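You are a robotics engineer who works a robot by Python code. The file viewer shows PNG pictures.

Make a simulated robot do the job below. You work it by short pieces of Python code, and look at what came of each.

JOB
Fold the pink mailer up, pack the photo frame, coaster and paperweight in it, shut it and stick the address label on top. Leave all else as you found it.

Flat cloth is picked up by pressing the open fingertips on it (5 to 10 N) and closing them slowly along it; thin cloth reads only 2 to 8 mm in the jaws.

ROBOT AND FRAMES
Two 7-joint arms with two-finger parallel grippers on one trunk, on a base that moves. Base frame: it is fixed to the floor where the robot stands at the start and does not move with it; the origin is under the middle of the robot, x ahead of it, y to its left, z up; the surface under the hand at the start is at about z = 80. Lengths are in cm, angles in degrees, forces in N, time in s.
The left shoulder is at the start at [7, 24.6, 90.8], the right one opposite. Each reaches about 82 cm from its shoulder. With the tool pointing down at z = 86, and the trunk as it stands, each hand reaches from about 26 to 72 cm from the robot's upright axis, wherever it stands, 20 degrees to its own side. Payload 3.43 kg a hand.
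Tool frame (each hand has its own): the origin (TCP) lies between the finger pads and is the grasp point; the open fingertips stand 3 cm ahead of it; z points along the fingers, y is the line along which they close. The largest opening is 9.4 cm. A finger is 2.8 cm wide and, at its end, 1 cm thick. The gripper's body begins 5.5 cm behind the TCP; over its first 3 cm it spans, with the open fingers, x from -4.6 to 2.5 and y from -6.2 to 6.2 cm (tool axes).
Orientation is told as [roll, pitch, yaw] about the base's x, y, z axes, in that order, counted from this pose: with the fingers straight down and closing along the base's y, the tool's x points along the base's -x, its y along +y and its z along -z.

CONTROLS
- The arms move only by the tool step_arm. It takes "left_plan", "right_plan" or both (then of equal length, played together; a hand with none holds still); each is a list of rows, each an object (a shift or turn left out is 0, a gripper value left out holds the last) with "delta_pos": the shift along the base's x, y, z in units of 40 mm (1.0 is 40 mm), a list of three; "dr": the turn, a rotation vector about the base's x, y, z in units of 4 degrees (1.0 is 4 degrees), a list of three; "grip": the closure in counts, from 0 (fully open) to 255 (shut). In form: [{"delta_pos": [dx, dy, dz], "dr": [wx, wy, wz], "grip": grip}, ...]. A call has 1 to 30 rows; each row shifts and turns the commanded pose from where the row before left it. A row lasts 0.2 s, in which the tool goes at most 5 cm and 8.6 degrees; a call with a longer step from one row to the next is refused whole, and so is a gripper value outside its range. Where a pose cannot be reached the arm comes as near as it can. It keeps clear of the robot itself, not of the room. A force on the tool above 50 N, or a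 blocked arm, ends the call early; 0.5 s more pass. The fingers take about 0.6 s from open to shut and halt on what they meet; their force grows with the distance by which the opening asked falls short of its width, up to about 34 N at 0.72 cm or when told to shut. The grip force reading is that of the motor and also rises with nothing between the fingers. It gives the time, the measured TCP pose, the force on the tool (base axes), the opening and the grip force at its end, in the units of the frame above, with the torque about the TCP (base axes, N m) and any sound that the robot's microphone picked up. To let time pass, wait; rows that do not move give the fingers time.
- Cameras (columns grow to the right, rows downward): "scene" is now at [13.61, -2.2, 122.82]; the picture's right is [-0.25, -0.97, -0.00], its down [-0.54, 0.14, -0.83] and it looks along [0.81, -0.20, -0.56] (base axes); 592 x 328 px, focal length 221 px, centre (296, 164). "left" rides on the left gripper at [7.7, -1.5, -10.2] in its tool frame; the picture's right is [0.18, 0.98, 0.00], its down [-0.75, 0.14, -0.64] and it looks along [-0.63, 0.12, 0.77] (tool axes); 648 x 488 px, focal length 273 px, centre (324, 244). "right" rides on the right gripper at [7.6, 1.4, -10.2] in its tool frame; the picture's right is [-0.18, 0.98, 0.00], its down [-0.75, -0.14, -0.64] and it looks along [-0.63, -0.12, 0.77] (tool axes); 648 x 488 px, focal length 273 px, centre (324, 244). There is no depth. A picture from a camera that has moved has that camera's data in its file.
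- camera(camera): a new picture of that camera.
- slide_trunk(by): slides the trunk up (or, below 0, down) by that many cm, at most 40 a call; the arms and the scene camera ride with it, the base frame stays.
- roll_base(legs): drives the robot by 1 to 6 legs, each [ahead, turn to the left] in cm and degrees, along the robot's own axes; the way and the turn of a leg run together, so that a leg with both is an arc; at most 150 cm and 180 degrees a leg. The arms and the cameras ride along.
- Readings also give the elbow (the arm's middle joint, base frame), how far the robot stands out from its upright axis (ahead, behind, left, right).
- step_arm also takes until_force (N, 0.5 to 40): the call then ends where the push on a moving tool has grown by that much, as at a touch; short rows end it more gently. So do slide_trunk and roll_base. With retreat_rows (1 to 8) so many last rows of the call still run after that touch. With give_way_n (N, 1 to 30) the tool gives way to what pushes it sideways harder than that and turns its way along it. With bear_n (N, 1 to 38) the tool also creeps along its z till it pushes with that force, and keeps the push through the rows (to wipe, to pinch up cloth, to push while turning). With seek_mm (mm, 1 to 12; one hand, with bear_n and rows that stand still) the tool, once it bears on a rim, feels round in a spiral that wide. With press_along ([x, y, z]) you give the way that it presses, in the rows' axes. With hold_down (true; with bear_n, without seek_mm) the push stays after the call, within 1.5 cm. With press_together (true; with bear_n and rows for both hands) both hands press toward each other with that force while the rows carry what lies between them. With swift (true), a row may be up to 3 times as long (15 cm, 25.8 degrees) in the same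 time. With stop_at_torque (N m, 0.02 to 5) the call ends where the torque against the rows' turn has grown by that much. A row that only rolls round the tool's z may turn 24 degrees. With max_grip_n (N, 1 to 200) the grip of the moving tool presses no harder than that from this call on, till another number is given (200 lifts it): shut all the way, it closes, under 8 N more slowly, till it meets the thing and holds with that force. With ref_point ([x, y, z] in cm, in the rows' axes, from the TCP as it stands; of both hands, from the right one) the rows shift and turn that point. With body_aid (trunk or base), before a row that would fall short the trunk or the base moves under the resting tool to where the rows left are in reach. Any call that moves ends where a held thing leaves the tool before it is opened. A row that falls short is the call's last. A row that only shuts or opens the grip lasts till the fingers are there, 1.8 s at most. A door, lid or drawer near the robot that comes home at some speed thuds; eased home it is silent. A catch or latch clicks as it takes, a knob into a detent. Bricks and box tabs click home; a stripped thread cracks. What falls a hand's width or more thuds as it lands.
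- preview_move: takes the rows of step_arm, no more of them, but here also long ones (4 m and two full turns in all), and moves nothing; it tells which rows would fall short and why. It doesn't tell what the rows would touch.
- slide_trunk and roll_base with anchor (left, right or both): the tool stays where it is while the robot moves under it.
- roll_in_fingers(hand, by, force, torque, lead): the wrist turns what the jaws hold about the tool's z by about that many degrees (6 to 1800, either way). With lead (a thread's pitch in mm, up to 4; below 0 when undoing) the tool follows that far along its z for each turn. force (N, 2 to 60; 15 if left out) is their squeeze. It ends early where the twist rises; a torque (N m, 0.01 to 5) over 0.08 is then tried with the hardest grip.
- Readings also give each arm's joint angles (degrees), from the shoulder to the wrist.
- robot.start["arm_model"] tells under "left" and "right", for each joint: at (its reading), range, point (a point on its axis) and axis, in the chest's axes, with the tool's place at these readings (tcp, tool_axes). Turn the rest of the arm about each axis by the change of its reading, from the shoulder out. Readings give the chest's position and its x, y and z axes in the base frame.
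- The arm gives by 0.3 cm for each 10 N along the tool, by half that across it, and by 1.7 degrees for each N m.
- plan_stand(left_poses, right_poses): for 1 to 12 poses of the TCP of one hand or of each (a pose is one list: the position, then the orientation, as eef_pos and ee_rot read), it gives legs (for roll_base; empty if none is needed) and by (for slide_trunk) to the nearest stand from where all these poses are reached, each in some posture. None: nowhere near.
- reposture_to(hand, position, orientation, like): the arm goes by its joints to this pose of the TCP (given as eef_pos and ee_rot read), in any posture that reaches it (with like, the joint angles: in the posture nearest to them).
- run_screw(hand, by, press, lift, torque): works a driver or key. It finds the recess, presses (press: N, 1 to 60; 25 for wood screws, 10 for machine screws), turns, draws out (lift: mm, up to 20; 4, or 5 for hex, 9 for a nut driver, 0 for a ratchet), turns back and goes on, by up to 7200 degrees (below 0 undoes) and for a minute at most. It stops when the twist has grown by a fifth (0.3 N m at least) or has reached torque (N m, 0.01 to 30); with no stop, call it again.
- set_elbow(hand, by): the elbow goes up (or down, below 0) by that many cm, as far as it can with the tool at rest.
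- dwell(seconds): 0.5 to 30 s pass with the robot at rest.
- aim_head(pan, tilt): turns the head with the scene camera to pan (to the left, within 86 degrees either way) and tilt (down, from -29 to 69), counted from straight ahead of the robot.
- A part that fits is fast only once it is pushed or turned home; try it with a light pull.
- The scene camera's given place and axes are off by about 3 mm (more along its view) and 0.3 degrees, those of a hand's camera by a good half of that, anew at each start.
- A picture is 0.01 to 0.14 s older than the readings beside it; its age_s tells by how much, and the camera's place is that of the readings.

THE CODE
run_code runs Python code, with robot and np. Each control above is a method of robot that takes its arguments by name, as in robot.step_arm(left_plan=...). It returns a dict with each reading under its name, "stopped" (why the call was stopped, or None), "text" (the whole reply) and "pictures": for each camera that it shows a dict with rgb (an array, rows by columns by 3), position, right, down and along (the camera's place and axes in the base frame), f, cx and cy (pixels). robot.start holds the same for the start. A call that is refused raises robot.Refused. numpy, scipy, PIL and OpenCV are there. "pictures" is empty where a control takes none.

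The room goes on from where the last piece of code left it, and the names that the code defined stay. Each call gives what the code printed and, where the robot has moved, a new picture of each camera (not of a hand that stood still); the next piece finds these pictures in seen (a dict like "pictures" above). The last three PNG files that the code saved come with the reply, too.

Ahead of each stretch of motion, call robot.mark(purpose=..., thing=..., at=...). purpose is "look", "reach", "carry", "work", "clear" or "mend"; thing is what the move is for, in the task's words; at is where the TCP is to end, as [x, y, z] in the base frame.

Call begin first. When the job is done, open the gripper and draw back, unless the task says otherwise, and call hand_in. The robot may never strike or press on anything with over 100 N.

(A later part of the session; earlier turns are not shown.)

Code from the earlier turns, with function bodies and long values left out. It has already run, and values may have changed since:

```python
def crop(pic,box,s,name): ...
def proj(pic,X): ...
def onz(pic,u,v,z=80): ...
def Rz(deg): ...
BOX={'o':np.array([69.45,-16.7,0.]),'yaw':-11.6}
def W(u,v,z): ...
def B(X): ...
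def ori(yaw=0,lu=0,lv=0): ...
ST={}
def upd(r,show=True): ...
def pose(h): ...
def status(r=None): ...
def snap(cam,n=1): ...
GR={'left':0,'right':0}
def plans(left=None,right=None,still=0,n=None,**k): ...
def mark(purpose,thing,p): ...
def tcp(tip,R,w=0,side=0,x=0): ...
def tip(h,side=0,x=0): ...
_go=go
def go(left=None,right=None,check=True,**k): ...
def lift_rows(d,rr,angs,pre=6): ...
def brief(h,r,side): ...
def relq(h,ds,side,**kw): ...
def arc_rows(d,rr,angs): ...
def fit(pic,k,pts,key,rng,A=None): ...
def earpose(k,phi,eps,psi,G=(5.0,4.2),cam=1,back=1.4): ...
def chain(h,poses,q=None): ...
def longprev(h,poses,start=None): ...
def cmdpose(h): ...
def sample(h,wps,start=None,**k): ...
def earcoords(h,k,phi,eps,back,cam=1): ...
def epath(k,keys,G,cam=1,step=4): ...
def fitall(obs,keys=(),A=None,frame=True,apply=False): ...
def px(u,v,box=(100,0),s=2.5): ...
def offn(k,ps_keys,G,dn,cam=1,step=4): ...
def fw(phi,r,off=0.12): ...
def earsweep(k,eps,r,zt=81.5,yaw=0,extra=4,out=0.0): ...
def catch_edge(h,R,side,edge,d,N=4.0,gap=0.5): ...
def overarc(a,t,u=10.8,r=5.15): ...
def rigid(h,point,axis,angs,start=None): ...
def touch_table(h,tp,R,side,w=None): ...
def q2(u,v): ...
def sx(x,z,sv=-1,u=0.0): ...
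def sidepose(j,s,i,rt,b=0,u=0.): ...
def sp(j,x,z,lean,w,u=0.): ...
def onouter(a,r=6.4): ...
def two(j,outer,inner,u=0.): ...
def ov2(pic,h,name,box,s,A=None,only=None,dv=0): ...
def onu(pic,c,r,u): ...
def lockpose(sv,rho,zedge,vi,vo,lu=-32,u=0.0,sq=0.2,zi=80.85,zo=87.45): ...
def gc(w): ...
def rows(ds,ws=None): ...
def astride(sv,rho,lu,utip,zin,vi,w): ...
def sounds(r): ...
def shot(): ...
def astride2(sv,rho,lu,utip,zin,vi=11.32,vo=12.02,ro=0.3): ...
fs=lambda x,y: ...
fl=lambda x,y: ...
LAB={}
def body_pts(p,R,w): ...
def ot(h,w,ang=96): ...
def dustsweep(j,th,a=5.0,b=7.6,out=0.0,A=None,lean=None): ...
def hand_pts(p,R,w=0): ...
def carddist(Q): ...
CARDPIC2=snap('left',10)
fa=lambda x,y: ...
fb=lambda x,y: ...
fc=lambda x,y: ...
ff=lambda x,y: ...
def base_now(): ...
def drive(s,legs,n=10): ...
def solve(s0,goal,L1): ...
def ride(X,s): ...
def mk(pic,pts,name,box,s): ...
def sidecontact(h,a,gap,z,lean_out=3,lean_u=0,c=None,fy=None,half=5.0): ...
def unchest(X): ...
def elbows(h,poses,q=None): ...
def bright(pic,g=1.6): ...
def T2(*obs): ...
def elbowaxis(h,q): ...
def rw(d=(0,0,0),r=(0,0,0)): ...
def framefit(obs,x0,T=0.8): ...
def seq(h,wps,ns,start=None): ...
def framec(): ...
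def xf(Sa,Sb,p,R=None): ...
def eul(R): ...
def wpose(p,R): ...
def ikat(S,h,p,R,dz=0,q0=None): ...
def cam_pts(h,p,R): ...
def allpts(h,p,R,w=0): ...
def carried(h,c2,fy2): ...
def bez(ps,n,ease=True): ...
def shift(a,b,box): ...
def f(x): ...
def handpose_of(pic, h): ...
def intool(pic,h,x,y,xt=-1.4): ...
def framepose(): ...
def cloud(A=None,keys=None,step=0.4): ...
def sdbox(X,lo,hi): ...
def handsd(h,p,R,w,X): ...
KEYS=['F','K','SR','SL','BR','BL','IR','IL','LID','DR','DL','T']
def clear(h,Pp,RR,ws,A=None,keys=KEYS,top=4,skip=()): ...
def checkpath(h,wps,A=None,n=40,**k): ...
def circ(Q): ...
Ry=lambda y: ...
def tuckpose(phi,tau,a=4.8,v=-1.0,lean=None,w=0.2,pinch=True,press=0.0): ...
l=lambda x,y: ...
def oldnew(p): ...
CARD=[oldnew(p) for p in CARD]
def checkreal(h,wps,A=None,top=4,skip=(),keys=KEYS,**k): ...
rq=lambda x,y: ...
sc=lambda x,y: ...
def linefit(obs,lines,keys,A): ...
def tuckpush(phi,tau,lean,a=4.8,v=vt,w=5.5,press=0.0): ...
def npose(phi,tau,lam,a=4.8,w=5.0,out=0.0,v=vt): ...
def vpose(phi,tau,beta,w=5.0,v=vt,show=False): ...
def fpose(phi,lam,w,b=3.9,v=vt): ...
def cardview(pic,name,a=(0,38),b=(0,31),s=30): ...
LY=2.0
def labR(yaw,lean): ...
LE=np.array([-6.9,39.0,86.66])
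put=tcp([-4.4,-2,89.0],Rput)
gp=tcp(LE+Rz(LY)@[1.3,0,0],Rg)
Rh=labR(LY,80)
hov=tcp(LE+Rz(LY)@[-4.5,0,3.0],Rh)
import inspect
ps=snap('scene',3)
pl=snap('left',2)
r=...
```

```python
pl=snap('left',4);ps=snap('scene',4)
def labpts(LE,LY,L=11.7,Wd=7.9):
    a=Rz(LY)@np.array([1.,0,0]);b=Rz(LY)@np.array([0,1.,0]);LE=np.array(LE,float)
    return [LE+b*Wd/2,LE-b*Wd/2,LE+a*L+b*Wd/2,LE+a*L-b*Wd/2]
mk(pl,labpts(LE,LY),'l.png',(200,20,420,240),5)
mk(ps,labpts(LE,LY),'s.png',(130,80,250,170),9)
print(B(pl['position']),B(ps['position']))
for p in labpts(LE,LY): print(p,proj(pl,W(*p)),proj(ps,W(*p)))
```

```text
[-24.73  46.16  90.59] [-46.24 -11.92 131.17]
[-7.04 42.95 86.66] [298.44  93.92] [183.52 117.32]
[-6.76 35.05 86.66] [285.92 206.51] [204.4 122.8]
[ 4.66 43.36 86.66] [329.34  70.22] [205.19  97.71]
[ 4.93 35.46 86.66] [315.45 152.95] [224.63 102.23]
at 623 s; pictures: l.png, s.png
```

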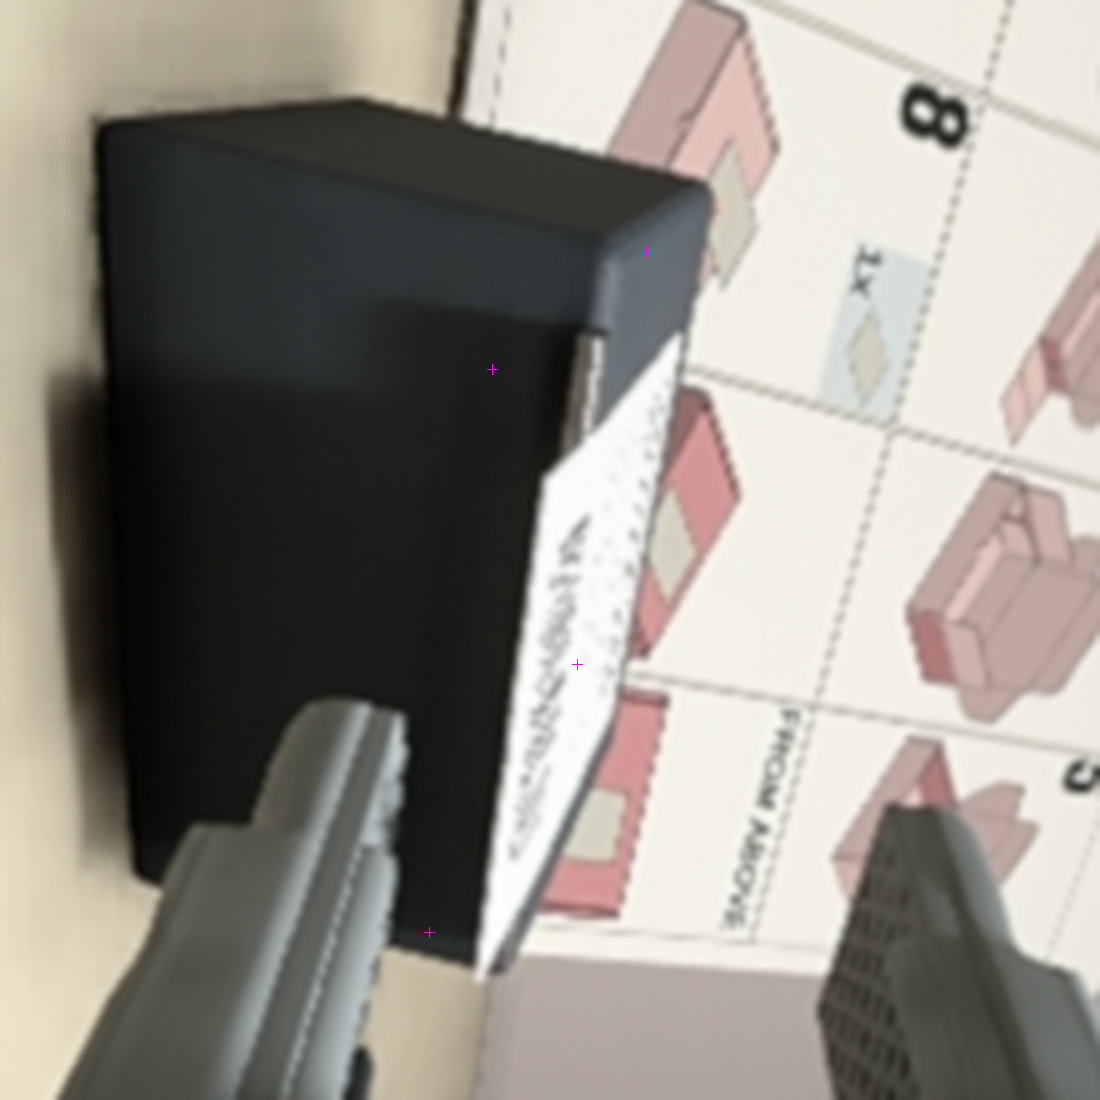

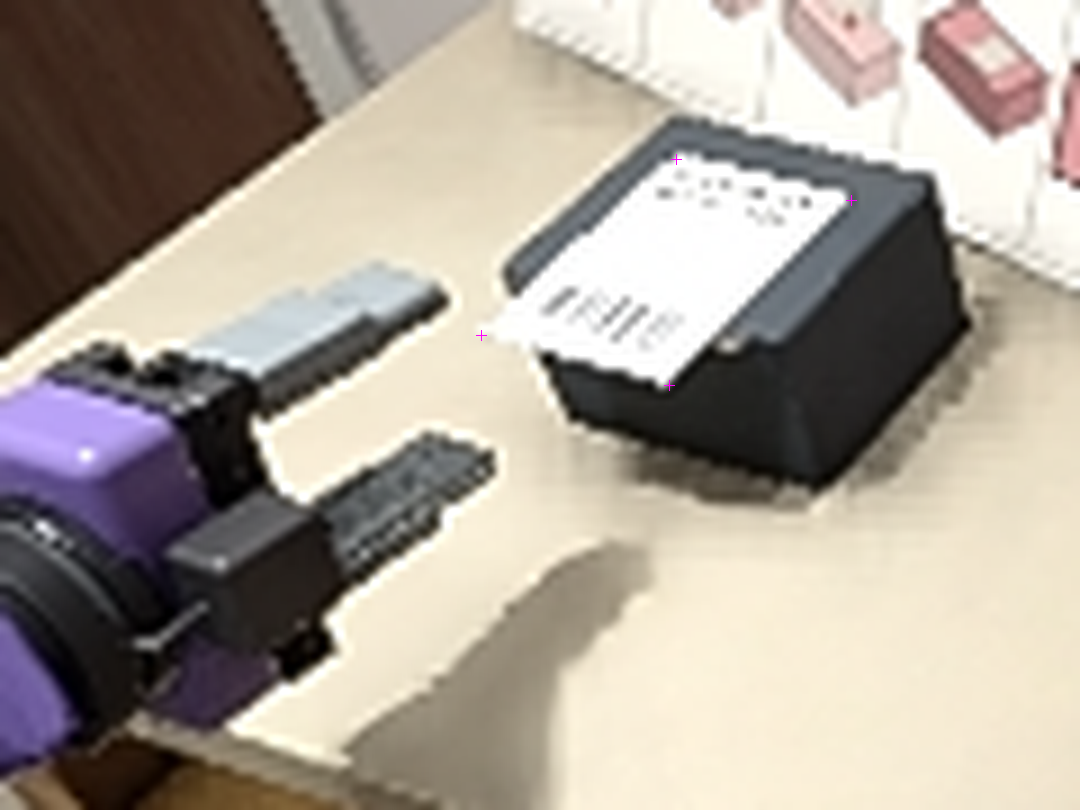

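```python
obs={'nl':((309,115.2),(184.7,117.4)),'nr':((296,216.4),(204.2,123.1)),'fl':((336.4,86.4),(205.3,97)),'fr':((322,165.6),(224.7,101.9))}
for k,(a,b) in obs.items(): print(k,T2((pl,*a),(ps,*b)))
# dispenser foot corners
for k,a in {'foot near-left':(219.6,44.5),'foot near-right':(227,194),'foot far-left':(272,39.8)}.items(): print(k,B(onz(pl,*a,z=80)))
print('scene foot near right',B(onz(ps,130+818/9,80+487/9,80)),'near left',B(onz(ps,130+572/9,80+418/9,80)),'far right',B(onz(ps,130+972/9,80+322/9,80)))
print(T2((pl,219.6,44.5),(ps,130+572/9,80+418/9)),T2((pl,227,194),(ps,130+818/9,80+487/9)))
print('top near left',T2((pl,200+603/5,20+243/5),(ps,130+503/9,80+270/9)))
print('top far left',T2((pl,200+710/5,20+190/5),(ps,130+678/9,80+115/9)))
# fingertips as check
p,R=pose('left');w=ST['left_gripper_width']
mk(pl,[tip('left',s,x) for s in(1,-1) for x in(1.4,-1.4)],'l.png',(200,120,440,280),4)
mk(ps,[tip('left',s,x) for s in(1,-1) for x in(1.4,-1.4)],'s.png',(130,80,250,170),9)
print(BOX)
```

```text
nl (array([-7.39, 41.94, 87.38]), [[-2.6, 1.1], [-0.2, -0.5]])
nr (array([-7.27, 34.55, 87.41]), [[-3.1, 1.2], [-0.3, -0.8]])
fl (array([ 3.88, 42.33, 87.66]), [[0.0, 0.0], [0.0, 0.0]])
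fr (array([ 4.03, 34.56, 87.67]), [[-0.6, 0.2], [-0.1, -0.2]])
foot near-left [-3.16 44.03 80.  ]
foot near-right [-2.76 32.31 80.  ]
foot far-left [ 8.09 44.38 80.  ]
scene foot near right [-3.67 33.12 80.  ] near left [-3.94 44.38 80.  ] far right [ 7.19 33.06 80.  ]
(array([-4.14, 44.09, 80.38]), [[-1.5, 0.5], [-0.1, -0.3]]) (array([-3.84, 32.9 , 80.39]), [[-1.4, 0.5], [-0.0, -0.4]])
top near left (array([-4.16, 44.15, 87.24]), [[-0.4, 0.2], [-0.0, -0.1]])
top far left (array([ 6.43, 44.37, 87.38]), [[-0.4, 0.2], [-0.0, -0.1]])
{'o': array([ 71.66, -13.49,   0.  ]), 'yaw': np.float64(-12.89186267372836)}
at 623 s; pictures: l.png, s.png
```

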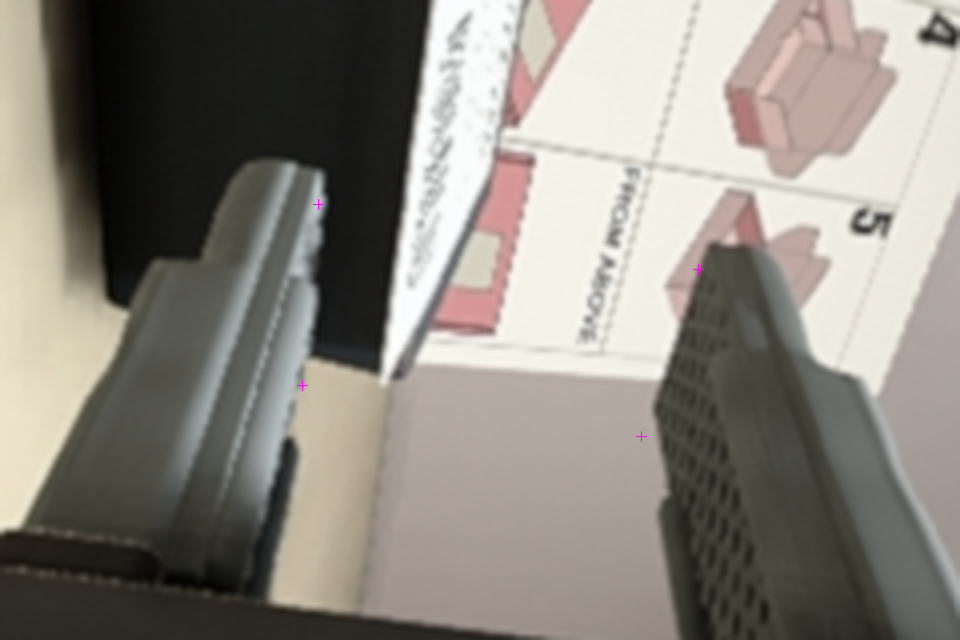

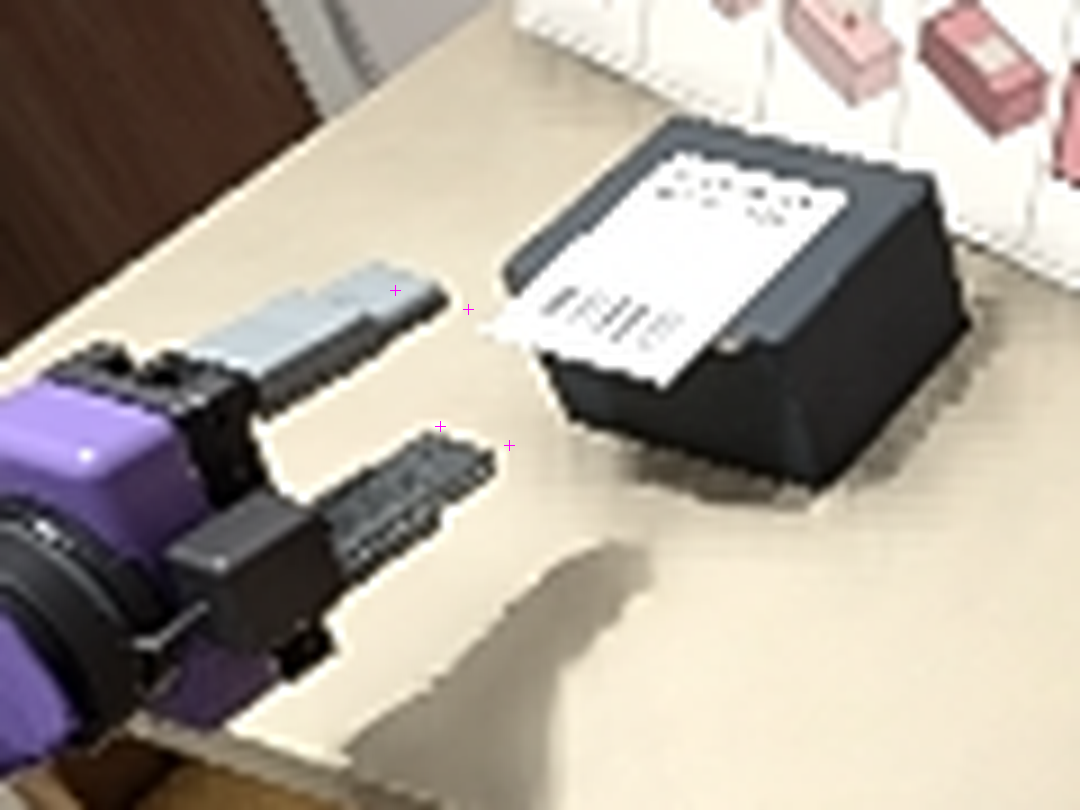

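```python
LE=np.array([-7.3,38.25,87.35]);LY=0.7
Rg=labR(LY,89);a=Rz(LY)@np.array([1.,0,0])
gp=tcp(LE+1.7*a+[0,-0.2,0.05],Rg)
pre=tcp(LE-1.4*a+[0,-0.1,0.35],labR(LY,87))
print(gp,pre)
wps=[(pre,labR(LY,87),3.2),(gp,Rg,3.0)]
pln=plans(left=wps,v=1.6,w=4,smooth=0.5)
print(len(pln['left_plan']));print(robot.preview_move(**pln)['text'])
Pp,RR,G=sample('left',wps,v=1.6,w=4,smooth=0.5)
for p,R,g in zip(Pp,RR,G):
    R=R.as_matrix();w=9.4*(1-g/255)
    print(p.round(2),round(w,1),'lower tip',(p+R@[0,-w/2,3]).round(2),'minz',allpts('left',p,R,w)[:,2].min().round(2))
print(ST['left_elbow'] if 'left_elbow' in ST else [k for k in ST if 'elbow' in k])
```

```text
[-8.6  38.03 87.45] [-11.7   38.1   87.86]
5
every row is in reach
[-14.44  38.72  90.24] 5.0 lower tip [-11.93  38.81  87.25] minz 84.88
[-13.43  38.49  89.36] 4.3 lower tip [-10.74  38.56  86.82] minz 83.72
[-12.39  38.27  88.53] 3.7 lower tip [-9.56 38.32 86.45] minz 82.62
[-11.24  38.12  87.93] 3.2 lower tip [-8.32 38.16 86.2 ] minz 81.8
[-9.95 38.06 87.63] 3.1 lower tip [-7.   38.1  85.99] minz 81.41
[-8.6  38.03 87.45] 3.0 lower tip [-5.63 38.07 85.9 ] minz 81.15
[18.85, 36.29, 109.37]
at 623 s; pictures: scene
```

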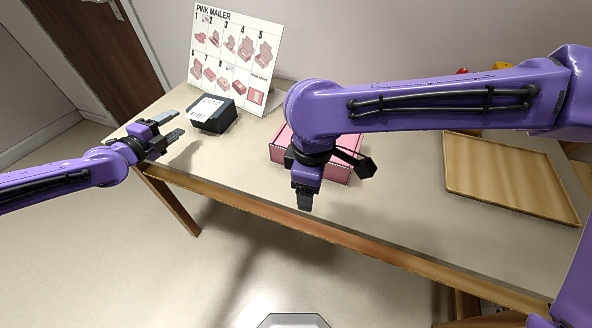

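```python
mark('reach','address label',gp)
r=go(left=wps,v=1.6,w=4,smooth=0.5,until_force=5)
pl=snap('left',3);crop(pl,(180,60,460,300),4,'l.png')
ps=snap('scene',3);crop(ps,(140,80,260,170),9,'s.png')
```

```text
t 626.0 stopped: None
  left p [-8.44 38.09 87.35] z [ 1.    0.01 -0.02] x [-0.01  1.   -0.01] F [-0.   0.6  0.5] w 3.06 g 0.1 q [121, 54, 25, 96, -79, 45, -106]
  right p [-21.17  -5.02  94.41] z [ 0.07  0.01 -1.  ] x [ 0.11 -0.99  0.  ] F [-0.7  0.5  0.1] w 6.71 g 0.1 q [135, 24, 68, 114, -30, -90, 30]
  > left joints allow a turn about the tool's z of: [70.0, -280.0]
  > stops so far: 1, the hardest at 63 N
at 626 s; pictures: scene, left, l.png, s.png
```

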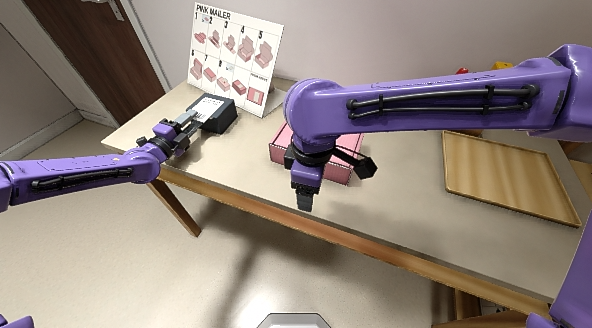

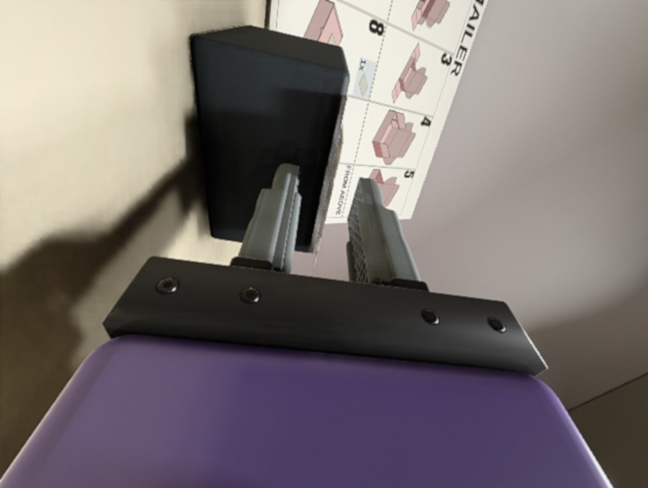

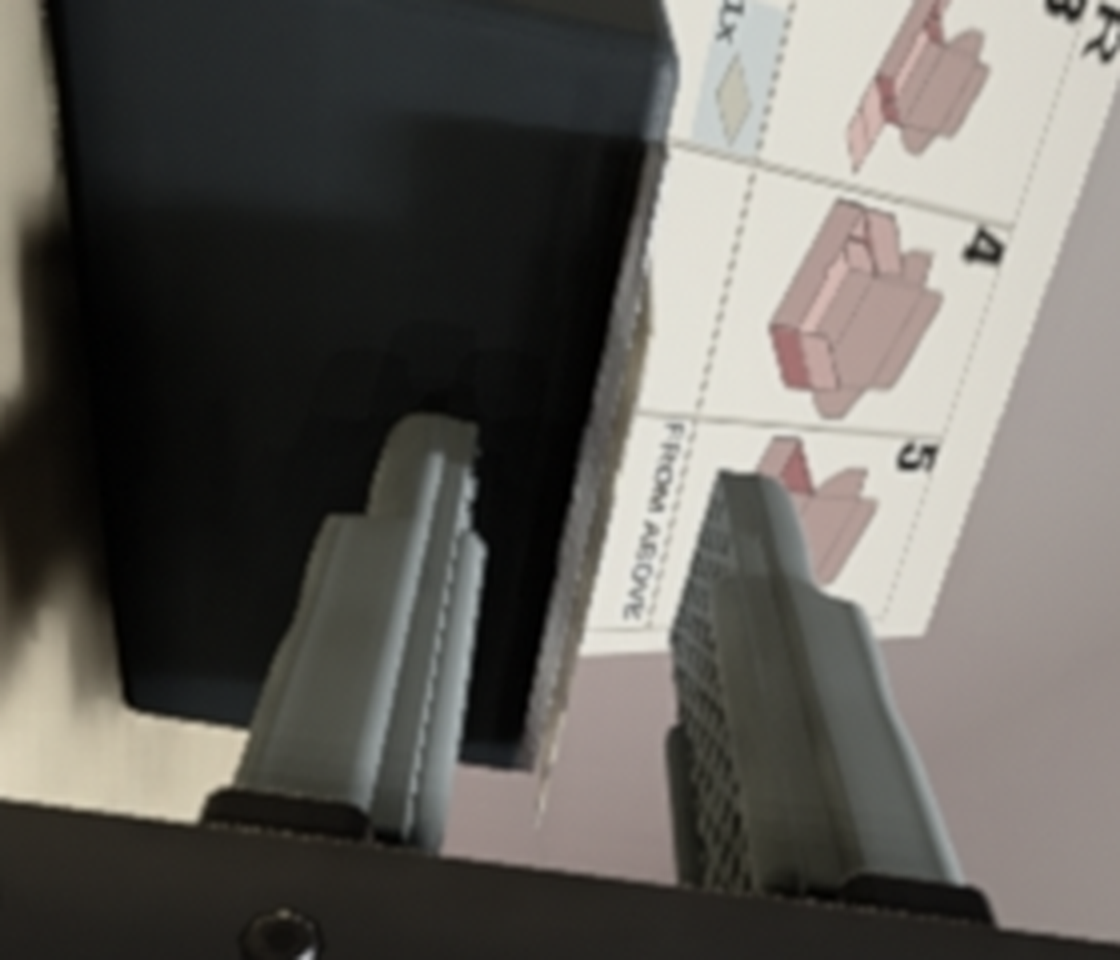

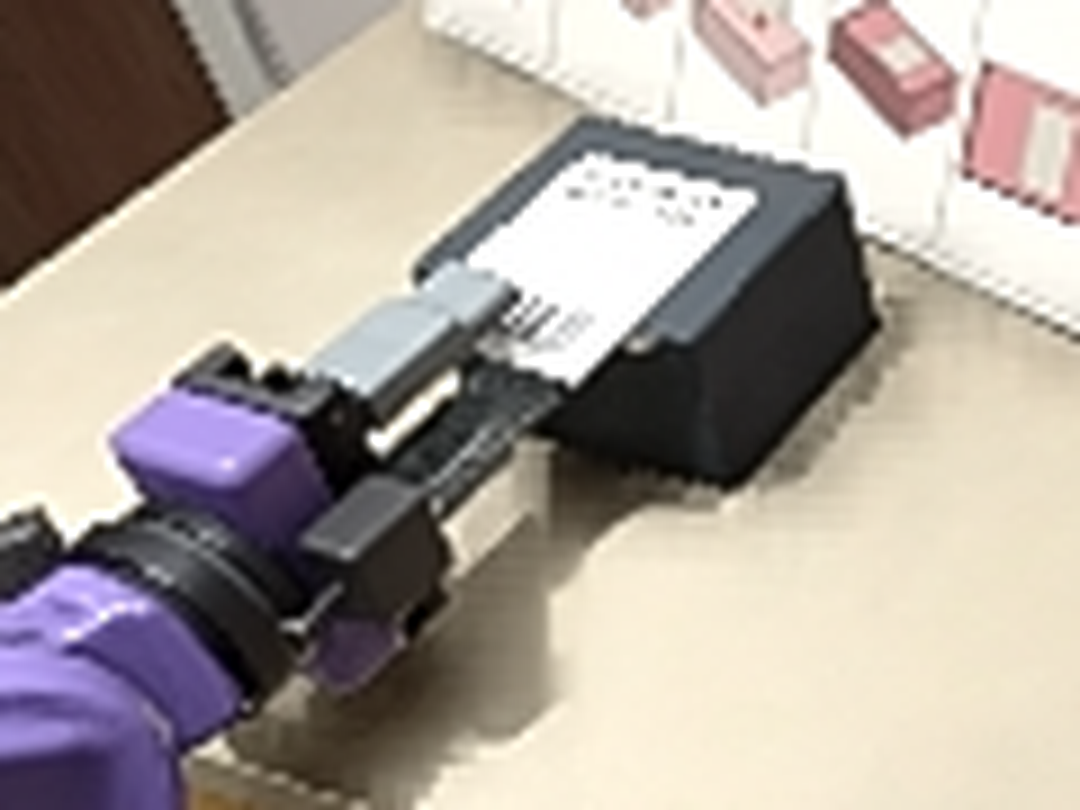

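```python
print(T2((pl,180+537/4,60+828/4),(ps,140+572/9,80+388/9)))
r=upd(robot.step_arm(left_plan=[{'grip':255}]));GR['left']=255
print(sounds(r))
pl=snap('left',3);crop(pl,(180,60,460,300),4,'l.png')
ps=snap('scene',3);crop(ps,(140,80,260,170),9,'s.png')
```

```text
(array([-7.3 , 34.8 , 87.19]), [[-2.0, 1.0], [-0.2, -0.4]])
t 626.6 stopped: None
  left p [-8.42 38.19 87.57] z [ 1.    0.02 -0.01] x [-0.02  1.   -0.  ] F [0.1 0.3 4.3] w 0.02 g 33.7 q [121, 54, 25, 96, -79, 45, -106]
  right p [-21.22  -5.05  94.42] z [ 0.07  0.01 -1.  ] x [ 0.11 -0.99  0.  ] F [ 0.   0.  -0.1] w 6.71 g 0.0 q [135, 24, 68, 114, -30, -90, 30]
  > left_mean force: [-0.13, 0.21, 2.19]
  > right_mean force: [-0.05, -0.13, 0.02]
  > left joints allow a turn about the tool's z of: [70.0, -280.0]
  > stops so far: 1, the hardest at 63 N
[]
at 627 s; pictures: scene, left, l.png, s.png
```

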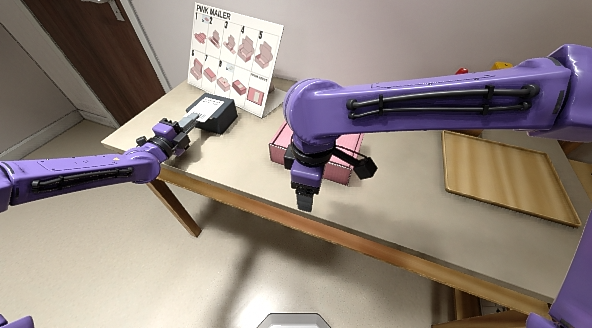

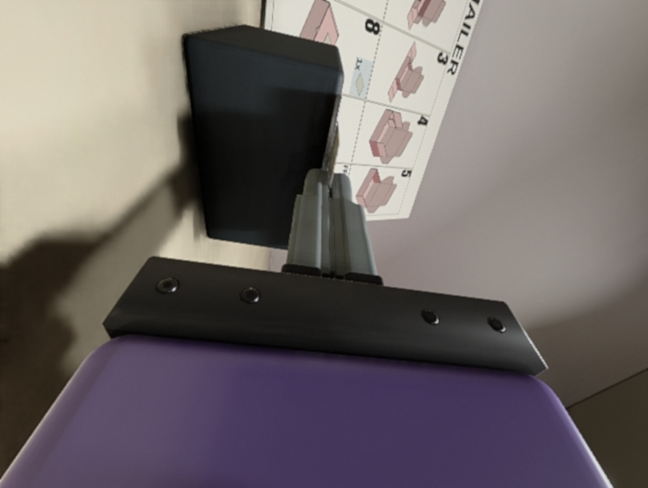

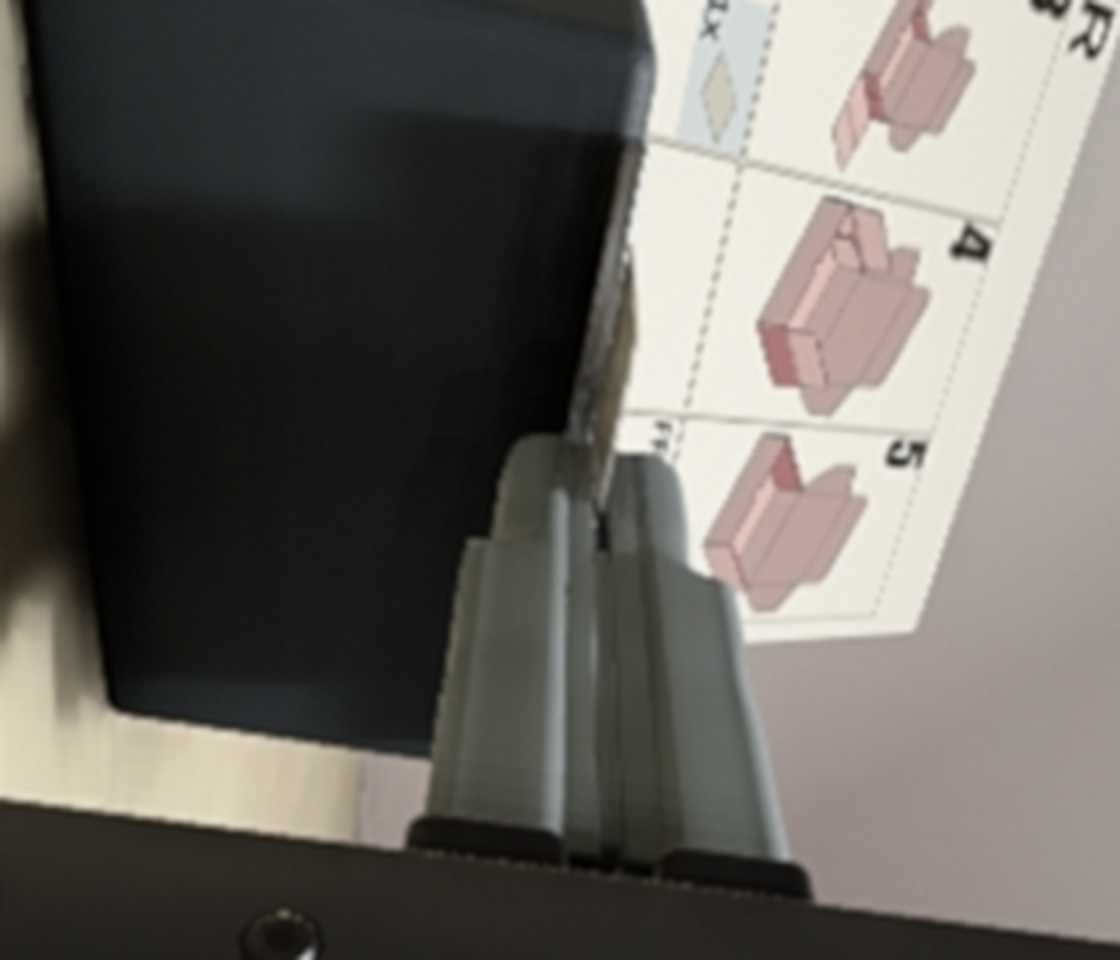

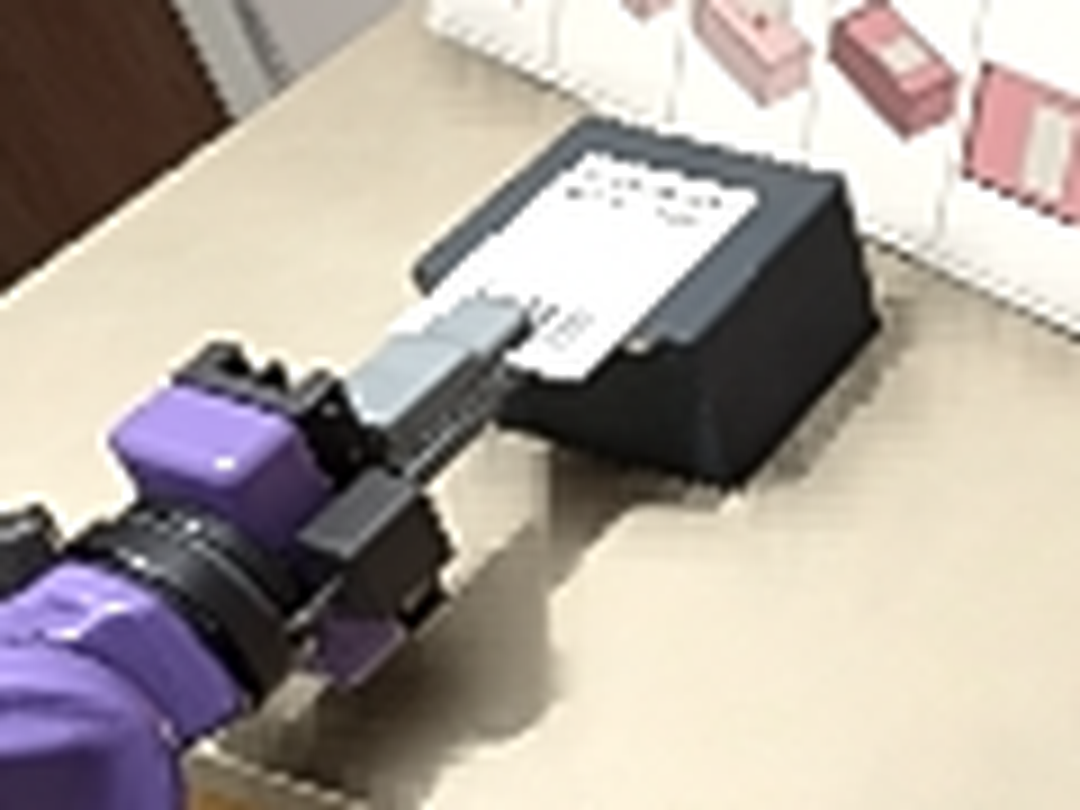

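```python
for i in range(4):
    r=robot.camera(camera='left')
    print([ (k,r[k]) for k in r if k.startswith('left') and ('force' in k or 'torque' in k or 'eef' in k)])
print(r['text'][:800])
print([ (k,ST[k]) for k in ST if k.startswith('left') and ('force' in k or 'torque' in k)])
```

```text
[]
[]
[]
[]
taken
[('left_contact_force', [0.2, 0.3, 4.3]), ('left_torque', [0.04, -0.24, 0.04]), ('left_finger_force', 33.7), ('left_mean force', [-0.13, 0.21, 2.19])]
at 627 s; pictures: none, as the robot has not moved
```

```python
tgt=np.array([-10.5,38.0,90.8])
mark('carry','address label',put)
r=go(left=[(tgt,labR(LY,87))],n=6,until_force=12)
print(sounds(r),r['left_torque'])
pl=snap('left',3);crop(pl,(180,20,460,300),4,'l.png')
ps=snap('scene',3);crop(ps,(130,70,250,160),9,'s.png')
```

```text
t 628.7 stopped: None
  left p [-10.57  37.92  90.74] z [ 1.    0.02 -0.06] x [-0.02  1.    0.  ] F [ 0.1 -1.   0.4] w 0.02 g 34.0 q [133, 60, 20, 103, -76, 35, -106]
  right p [-21.2   -5.03  94.42] z [ 0.07  0.01 -1.  ] x [ 0.11 -0.99  0.  ] F [ 0.2 -0.1 -0.2] w 6.71 g 0.0 q [135, 24, 68, 114, -30, -90, 30]
  > left joints allow a turn about the tool's z of: [70.0, -290.0]
  > stops so far: 1, the hardest at 63 N
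[] [-0.04, 0.0, 0.0]
at 629 s; pictures: scene, left, l.png, s.png
```

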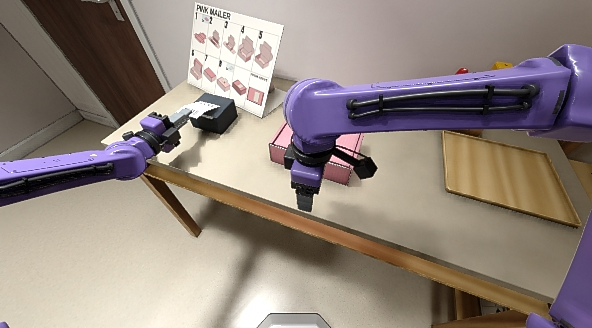

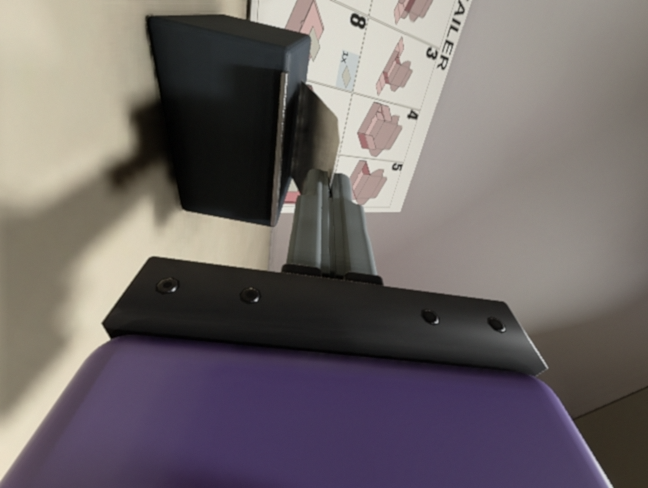

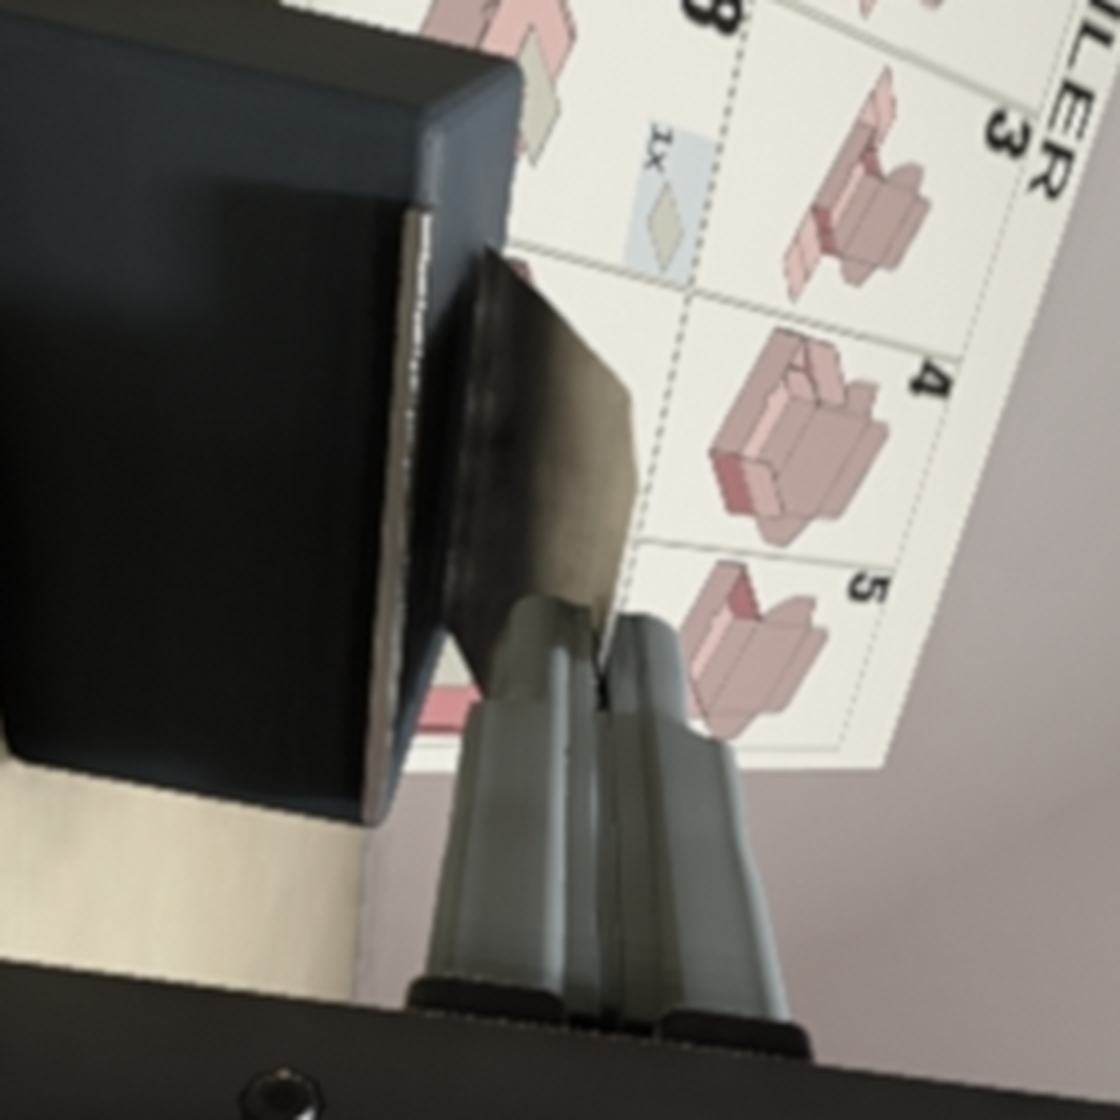

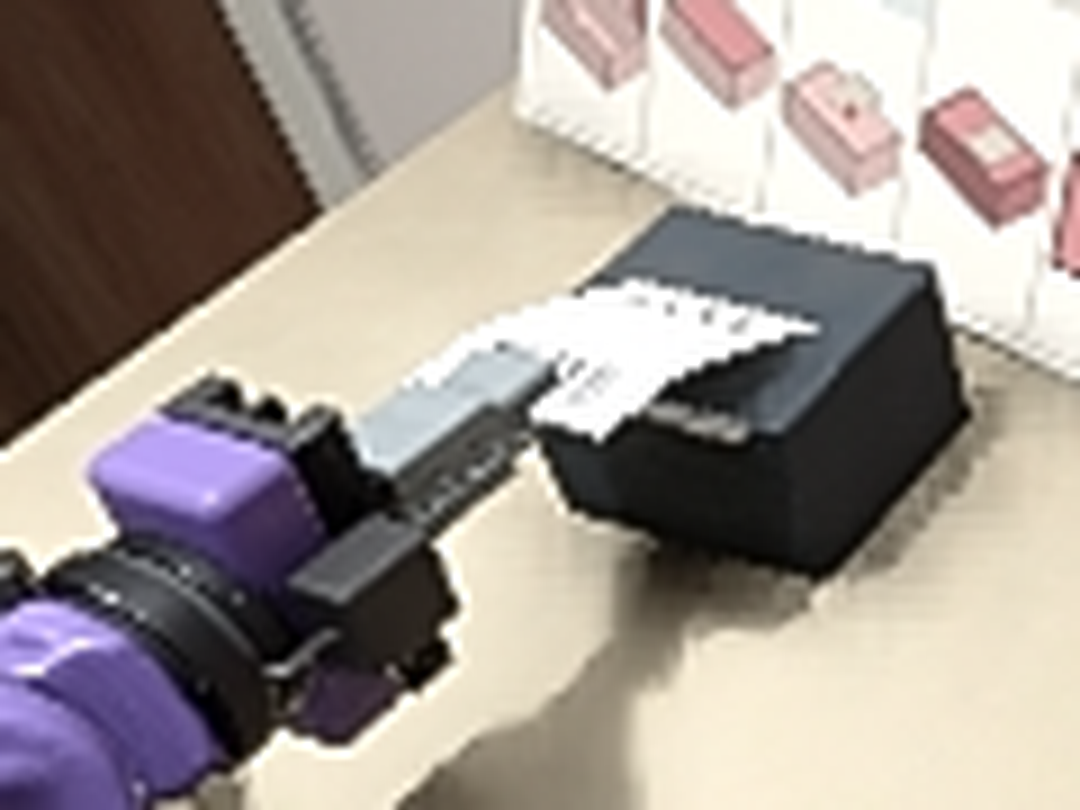

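```python
print('far-left',T2((pl,180+487/4,20+246/4),(ps,130+632/9,70+278/9)))
print('far-right',T2((pl,180+445/4,20+625/4),(ps,130+825/9,70+330/9)))
print('near-left',T2((pl,180+636/4,20+490/4),(ps,130+412/9,70+378/9)))
print('bend-left',T2((pl,180+628/4,20+392/4),(ps,130+478/9,70+328/9)))
print(tip('left'))
print(KEYS)
```

```text
far-left (array([ 1.02, 42.13, 87.83]), [[1.4, -0.6], [0.2, 0.3]])
far-right (array([ 1.75, 34.36, 87.53]), [[-2.6, 1.1], [-0.3, -0.7]])
near-left (array([-9.4 , 41.88, 90.62]), [[0.7, -0.3], [0.1, 0.1]])
bend-left (array([-6.16, 42.  , 90.44]), [[0.5, -0.2], [0.1, 0.1]])
[-7.58 37.97 90.56]
['F', 'K', 'SR', 'SL', 'BR', 'BL', 'IR', 'IL', 'LID', 'DR', 'DL', 'T']
at 629 s; pictures: none, as the robot has not moved
```

```python
wl=[(np.array([-10.5,36.5,95.5]),labR(0.5,87)),(np.array([-9.5,26,97.0]),labR(0,87)),(np.array([-8,12,97.0]),labR(0,86)),(np.array([-6,-2.2,96.5]),labR(0,85))]
Rr=ori(90,lu=-17)
pr=tcp([3.5,-13.5,92.5],Rr)
wr=[(np.array([-12,-11,95.5]),ori(93,lu=-10),3.0),(pr,Rr,0.0)]
print(pr)
pln=plans(left=wl,right=wr,v=2.8,w=5,smooth=1.0);print(len(pln['left_plan']))
print(robot.preview_move(**pln)['text'])
Pp,RR,G=sample('left',wl,n=len(pln['left_plan']),v=2.8,w=5,smooth=1.0)
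elbows('left',[(p,R.as_matrix()) for p,R in zip(Pp,RR)][::2]+[(tcp([-3.6,-2.2,89.3],labR(0,78)),labR(0,78))])
Pq,RQ,GQ=sample('right',wr,n=len(pln['left_plan']),v=2.8,w=5,smooth=1.0)
elbows('right',[(p,R.as_matrix()) for p,R in zip(Pq,RQ)][::3]+[(tcp([u,-2.2,87.4],Rr),Rr) for u in (5,0,-4)])
from scipy.spatial import cKDTree
print([round(cKDTree(allpts('left',Pp[i],RR[i].as_matrix(),0)).query(allpts('right',Pq[i],RQ[i].as_matrix(),3))[0].min(),1) for i in range(len(Pp))])
print(Pp.round(1))
```

```text
[  2.62 -13.5   95.37]
16
every row is in reach
left [-10.6  37.9  90.7] [ 132.   60.   20.  103.  -75.   36. -106.] 0.0 elbow [-57.8  36.5 109.9] wrist [-29.5  37.6  91.9]
left [-10.4  35.2  94.7] [ 141.   58.   17.  108.  -66.   34. -112.] 0.0 elbow [-58.5  35.7 112.2] wrist [-29.3  35.   95.7]
left [-9.9 30.5 96.4] [ 145.   51.   15.  115.  -54.   39. -120.] 0.0 elbow [-57.1  34.2 115.2] wrist [-28.9  30.5  97.3]
left [-9.4 25.1 96.9] [ 145.   43.   17.  120.  -44.   47. -127.] 0.0 elbow [-54.5  32.  117.8] wrist [-28.4  25.1  97.9]
left [-8.8 19.6 97. ] [ 144.   35.   21.  123.  -35.   54. -133.] 0.0 elbow [-51.5  29.3 119.9] wrist [-27.8  19.6  98.1]
left [-8.2 14.2 97. ] [ 143.   26.   27.  125.  -27.   61. -137.] 0.0 elbow [-48.4  26.1 121.3] wrist [-27.2  14.2  98.3]
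left [-7.5  8.7 96.9] [ 142.   17.   33.  124.  -19.   67. -140.] 0.0 elbow [-45.6  22.5 122.2] wrist [-26.5   8.7  98.3]
left [-6.8  3.2 96.7] [ 140.    9.   39.  122.  -11.   70. -143.] 0.0 elbow [-43.1  18.7 122.4] wrist [-25.7   3.2  98.2]
left [-6.  -2.2 96.5] [ 139.    1.   45.  117.   -3.   73. -146.] 0.0 elbow [-41.1  15.  122. ] wrist [-24.9  -2.2  98.2]
left [-6.5 -2.2 89.9] [ 133.   -2.   42.  116.   -3.   72. -145.] 0.0 elbow [-38.7  14.7 119.5] wrist [-25.1  -2.2  93.9]
right [-21.2  -5.   94.4] [135.  24.  68. 114. -30. -90.  30.] 0.0 elbow [-19.9 -37.9 120.1] wrist [-22.6  -5.1 113.4]
right [-17.2  -7.7  94.9] [135.  30.  66. 114. -33. -92.  28.] 0.0 elbow [-19.7 -40.8 119.5] wrist [-19.4  -7.7 113.8]
right [-13.1 -10.2  95.4] [136.  35.  63. 113. -36. -95.  25.] 0.0 elbow [-19.6 -43.3 118.7] wrist [-16.2 -10.2 114.1]
right [ -8.5 -11.6  95.5] [134.  38.  61. 109. -40. -96.  21.] 0.0 elbow [-19.2 -44.3 117.7] wrist [-12.4 -11.6 114.1]
right [ -3.7 -12.4  95.4] [131.  38.  61. 103. -44. -95.  16.] 0.0 elbow [-18.5 -44.3 116.6] wrist [ -8.3 -12.4 113.9]
right [  1.  -13.2  95.4] [129.  38.  60.  96. -48. -94.  11.] 0.0 elbow [-17.8 -43.9 115.7] wrist [ -4.3 -13.2 113.6]
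right [ 4.1 -2.2 90.3] [115.  17.  62.  72. -51. -89.   9.] 0.0 elbow [-15.8 -32.3 112.6] wrist [ -1.4  -2.2 108.4]
right [-0.9 -2.2 90.3] [120.  19.  61.  84. -51. -88.  17.] 0.0 elbow [-16.4 -33.7 114.5] wrist [ -6.4  -2.2 108.4]
right [-4.9 -2.2 90.3] [123.  19.  61.  92. -51. -87.  23.] 0.0 elbow [-17.  -34.3 115.8] wrist [-10.4  -2.2 108.4]
[np.float64(33.0), np.float64(32.8), np.float64(32.1), np.float64(31.2), np.float64(29.5), np.float64(27.7), np.float64(25.9), np.float64(23.8), np.float64(21.7), np.float64(19.2), np.float64(16.8), np.float64(14.4), np.float64(11.9), np.float64(9.5), np.float64(7.3), np.float64(5.6), np.float64(4.9)]
[[-10.6  37.9  90.7]
 [-10.5  36.9  93.2]
 [-10.4  35.2  94.7]
 [-10.2  33.3  96. ]
 [ -9.9  30.5  96.4]
 [ -9.7  27.8  96.7]
 [ -9.4  25.1  96.9]
 [ -9.1  22.4  97. ]
 [ -8.8  19.6  97. ]
 [ -8.5  16.9  97. ]
 [ -8.2  14.2  97. ]
 [ -7.9  11.4  96.9]
 [ -7.5   8.7  96.9]
 [ -7.2   6.   96.8]
 [ -6.8   3.2  96.7]
 [ -6.4   0.5  96.6]
 [ -6.   -2.2  96.5]]
at 629 s; pictures: scene
```

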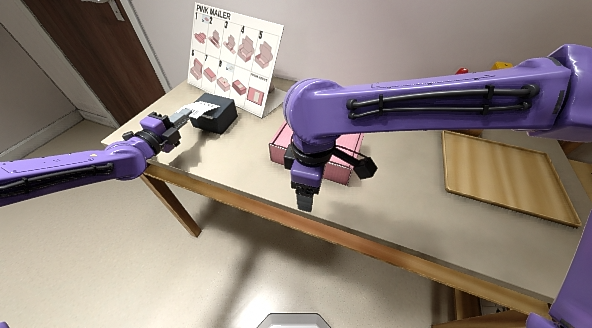

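```python
Rr=ori(90,lu=-8)
pr=tcp([4.0,-14.5,92.3],Rr)
wr=[(np.array([-12,-11.5,95.3]),ori(93,lu=-6),3.0),(pr,Rr,0.0)]
mark('carry','address label',tcp([-3.6,-2.2,89.3],labR(0,78)))
r=go(left=wl,right=wr,v=2.8,w=5,smooth=1.0)
print(sounds(r))
pl=snap('left',3);crop(pl,(130,0,480,300),3.4,'l.png')
ps=snap('scene',3);crop(ps,(240,80,400,200),7,'s.png')
pq=snap('right',3)
```

```text
t 632.4 stopped: None
  left p [-5.96 -2.24 96.47] z [ 1.   -0.01 -0.08] x [ 0.01  1.   -0.  ] F [0.1 0.6 0.5] w 0.02 g 33.8 q [138, 2, 45, 118, -5, 74, -147]
  right p [  3.44 -14.63  95.34] z [ 0.13  0.   -0.99] x [ 0. -1. -0.] F [ 0.7 -0.1  0.2] w 0.0 g 26.5 q [125, 37, 61, 85, -38, -100, 4]
  > left joints allow a turn about the tool's z of: [50.0, -360.0]
  > right joints allow a turn about the tool's z of: [220.0, -210.0]
  > stops so far: 1, the hardest at 63 N
[]
at 632 s; pictures: scene, right, left, l.png, s.png
```

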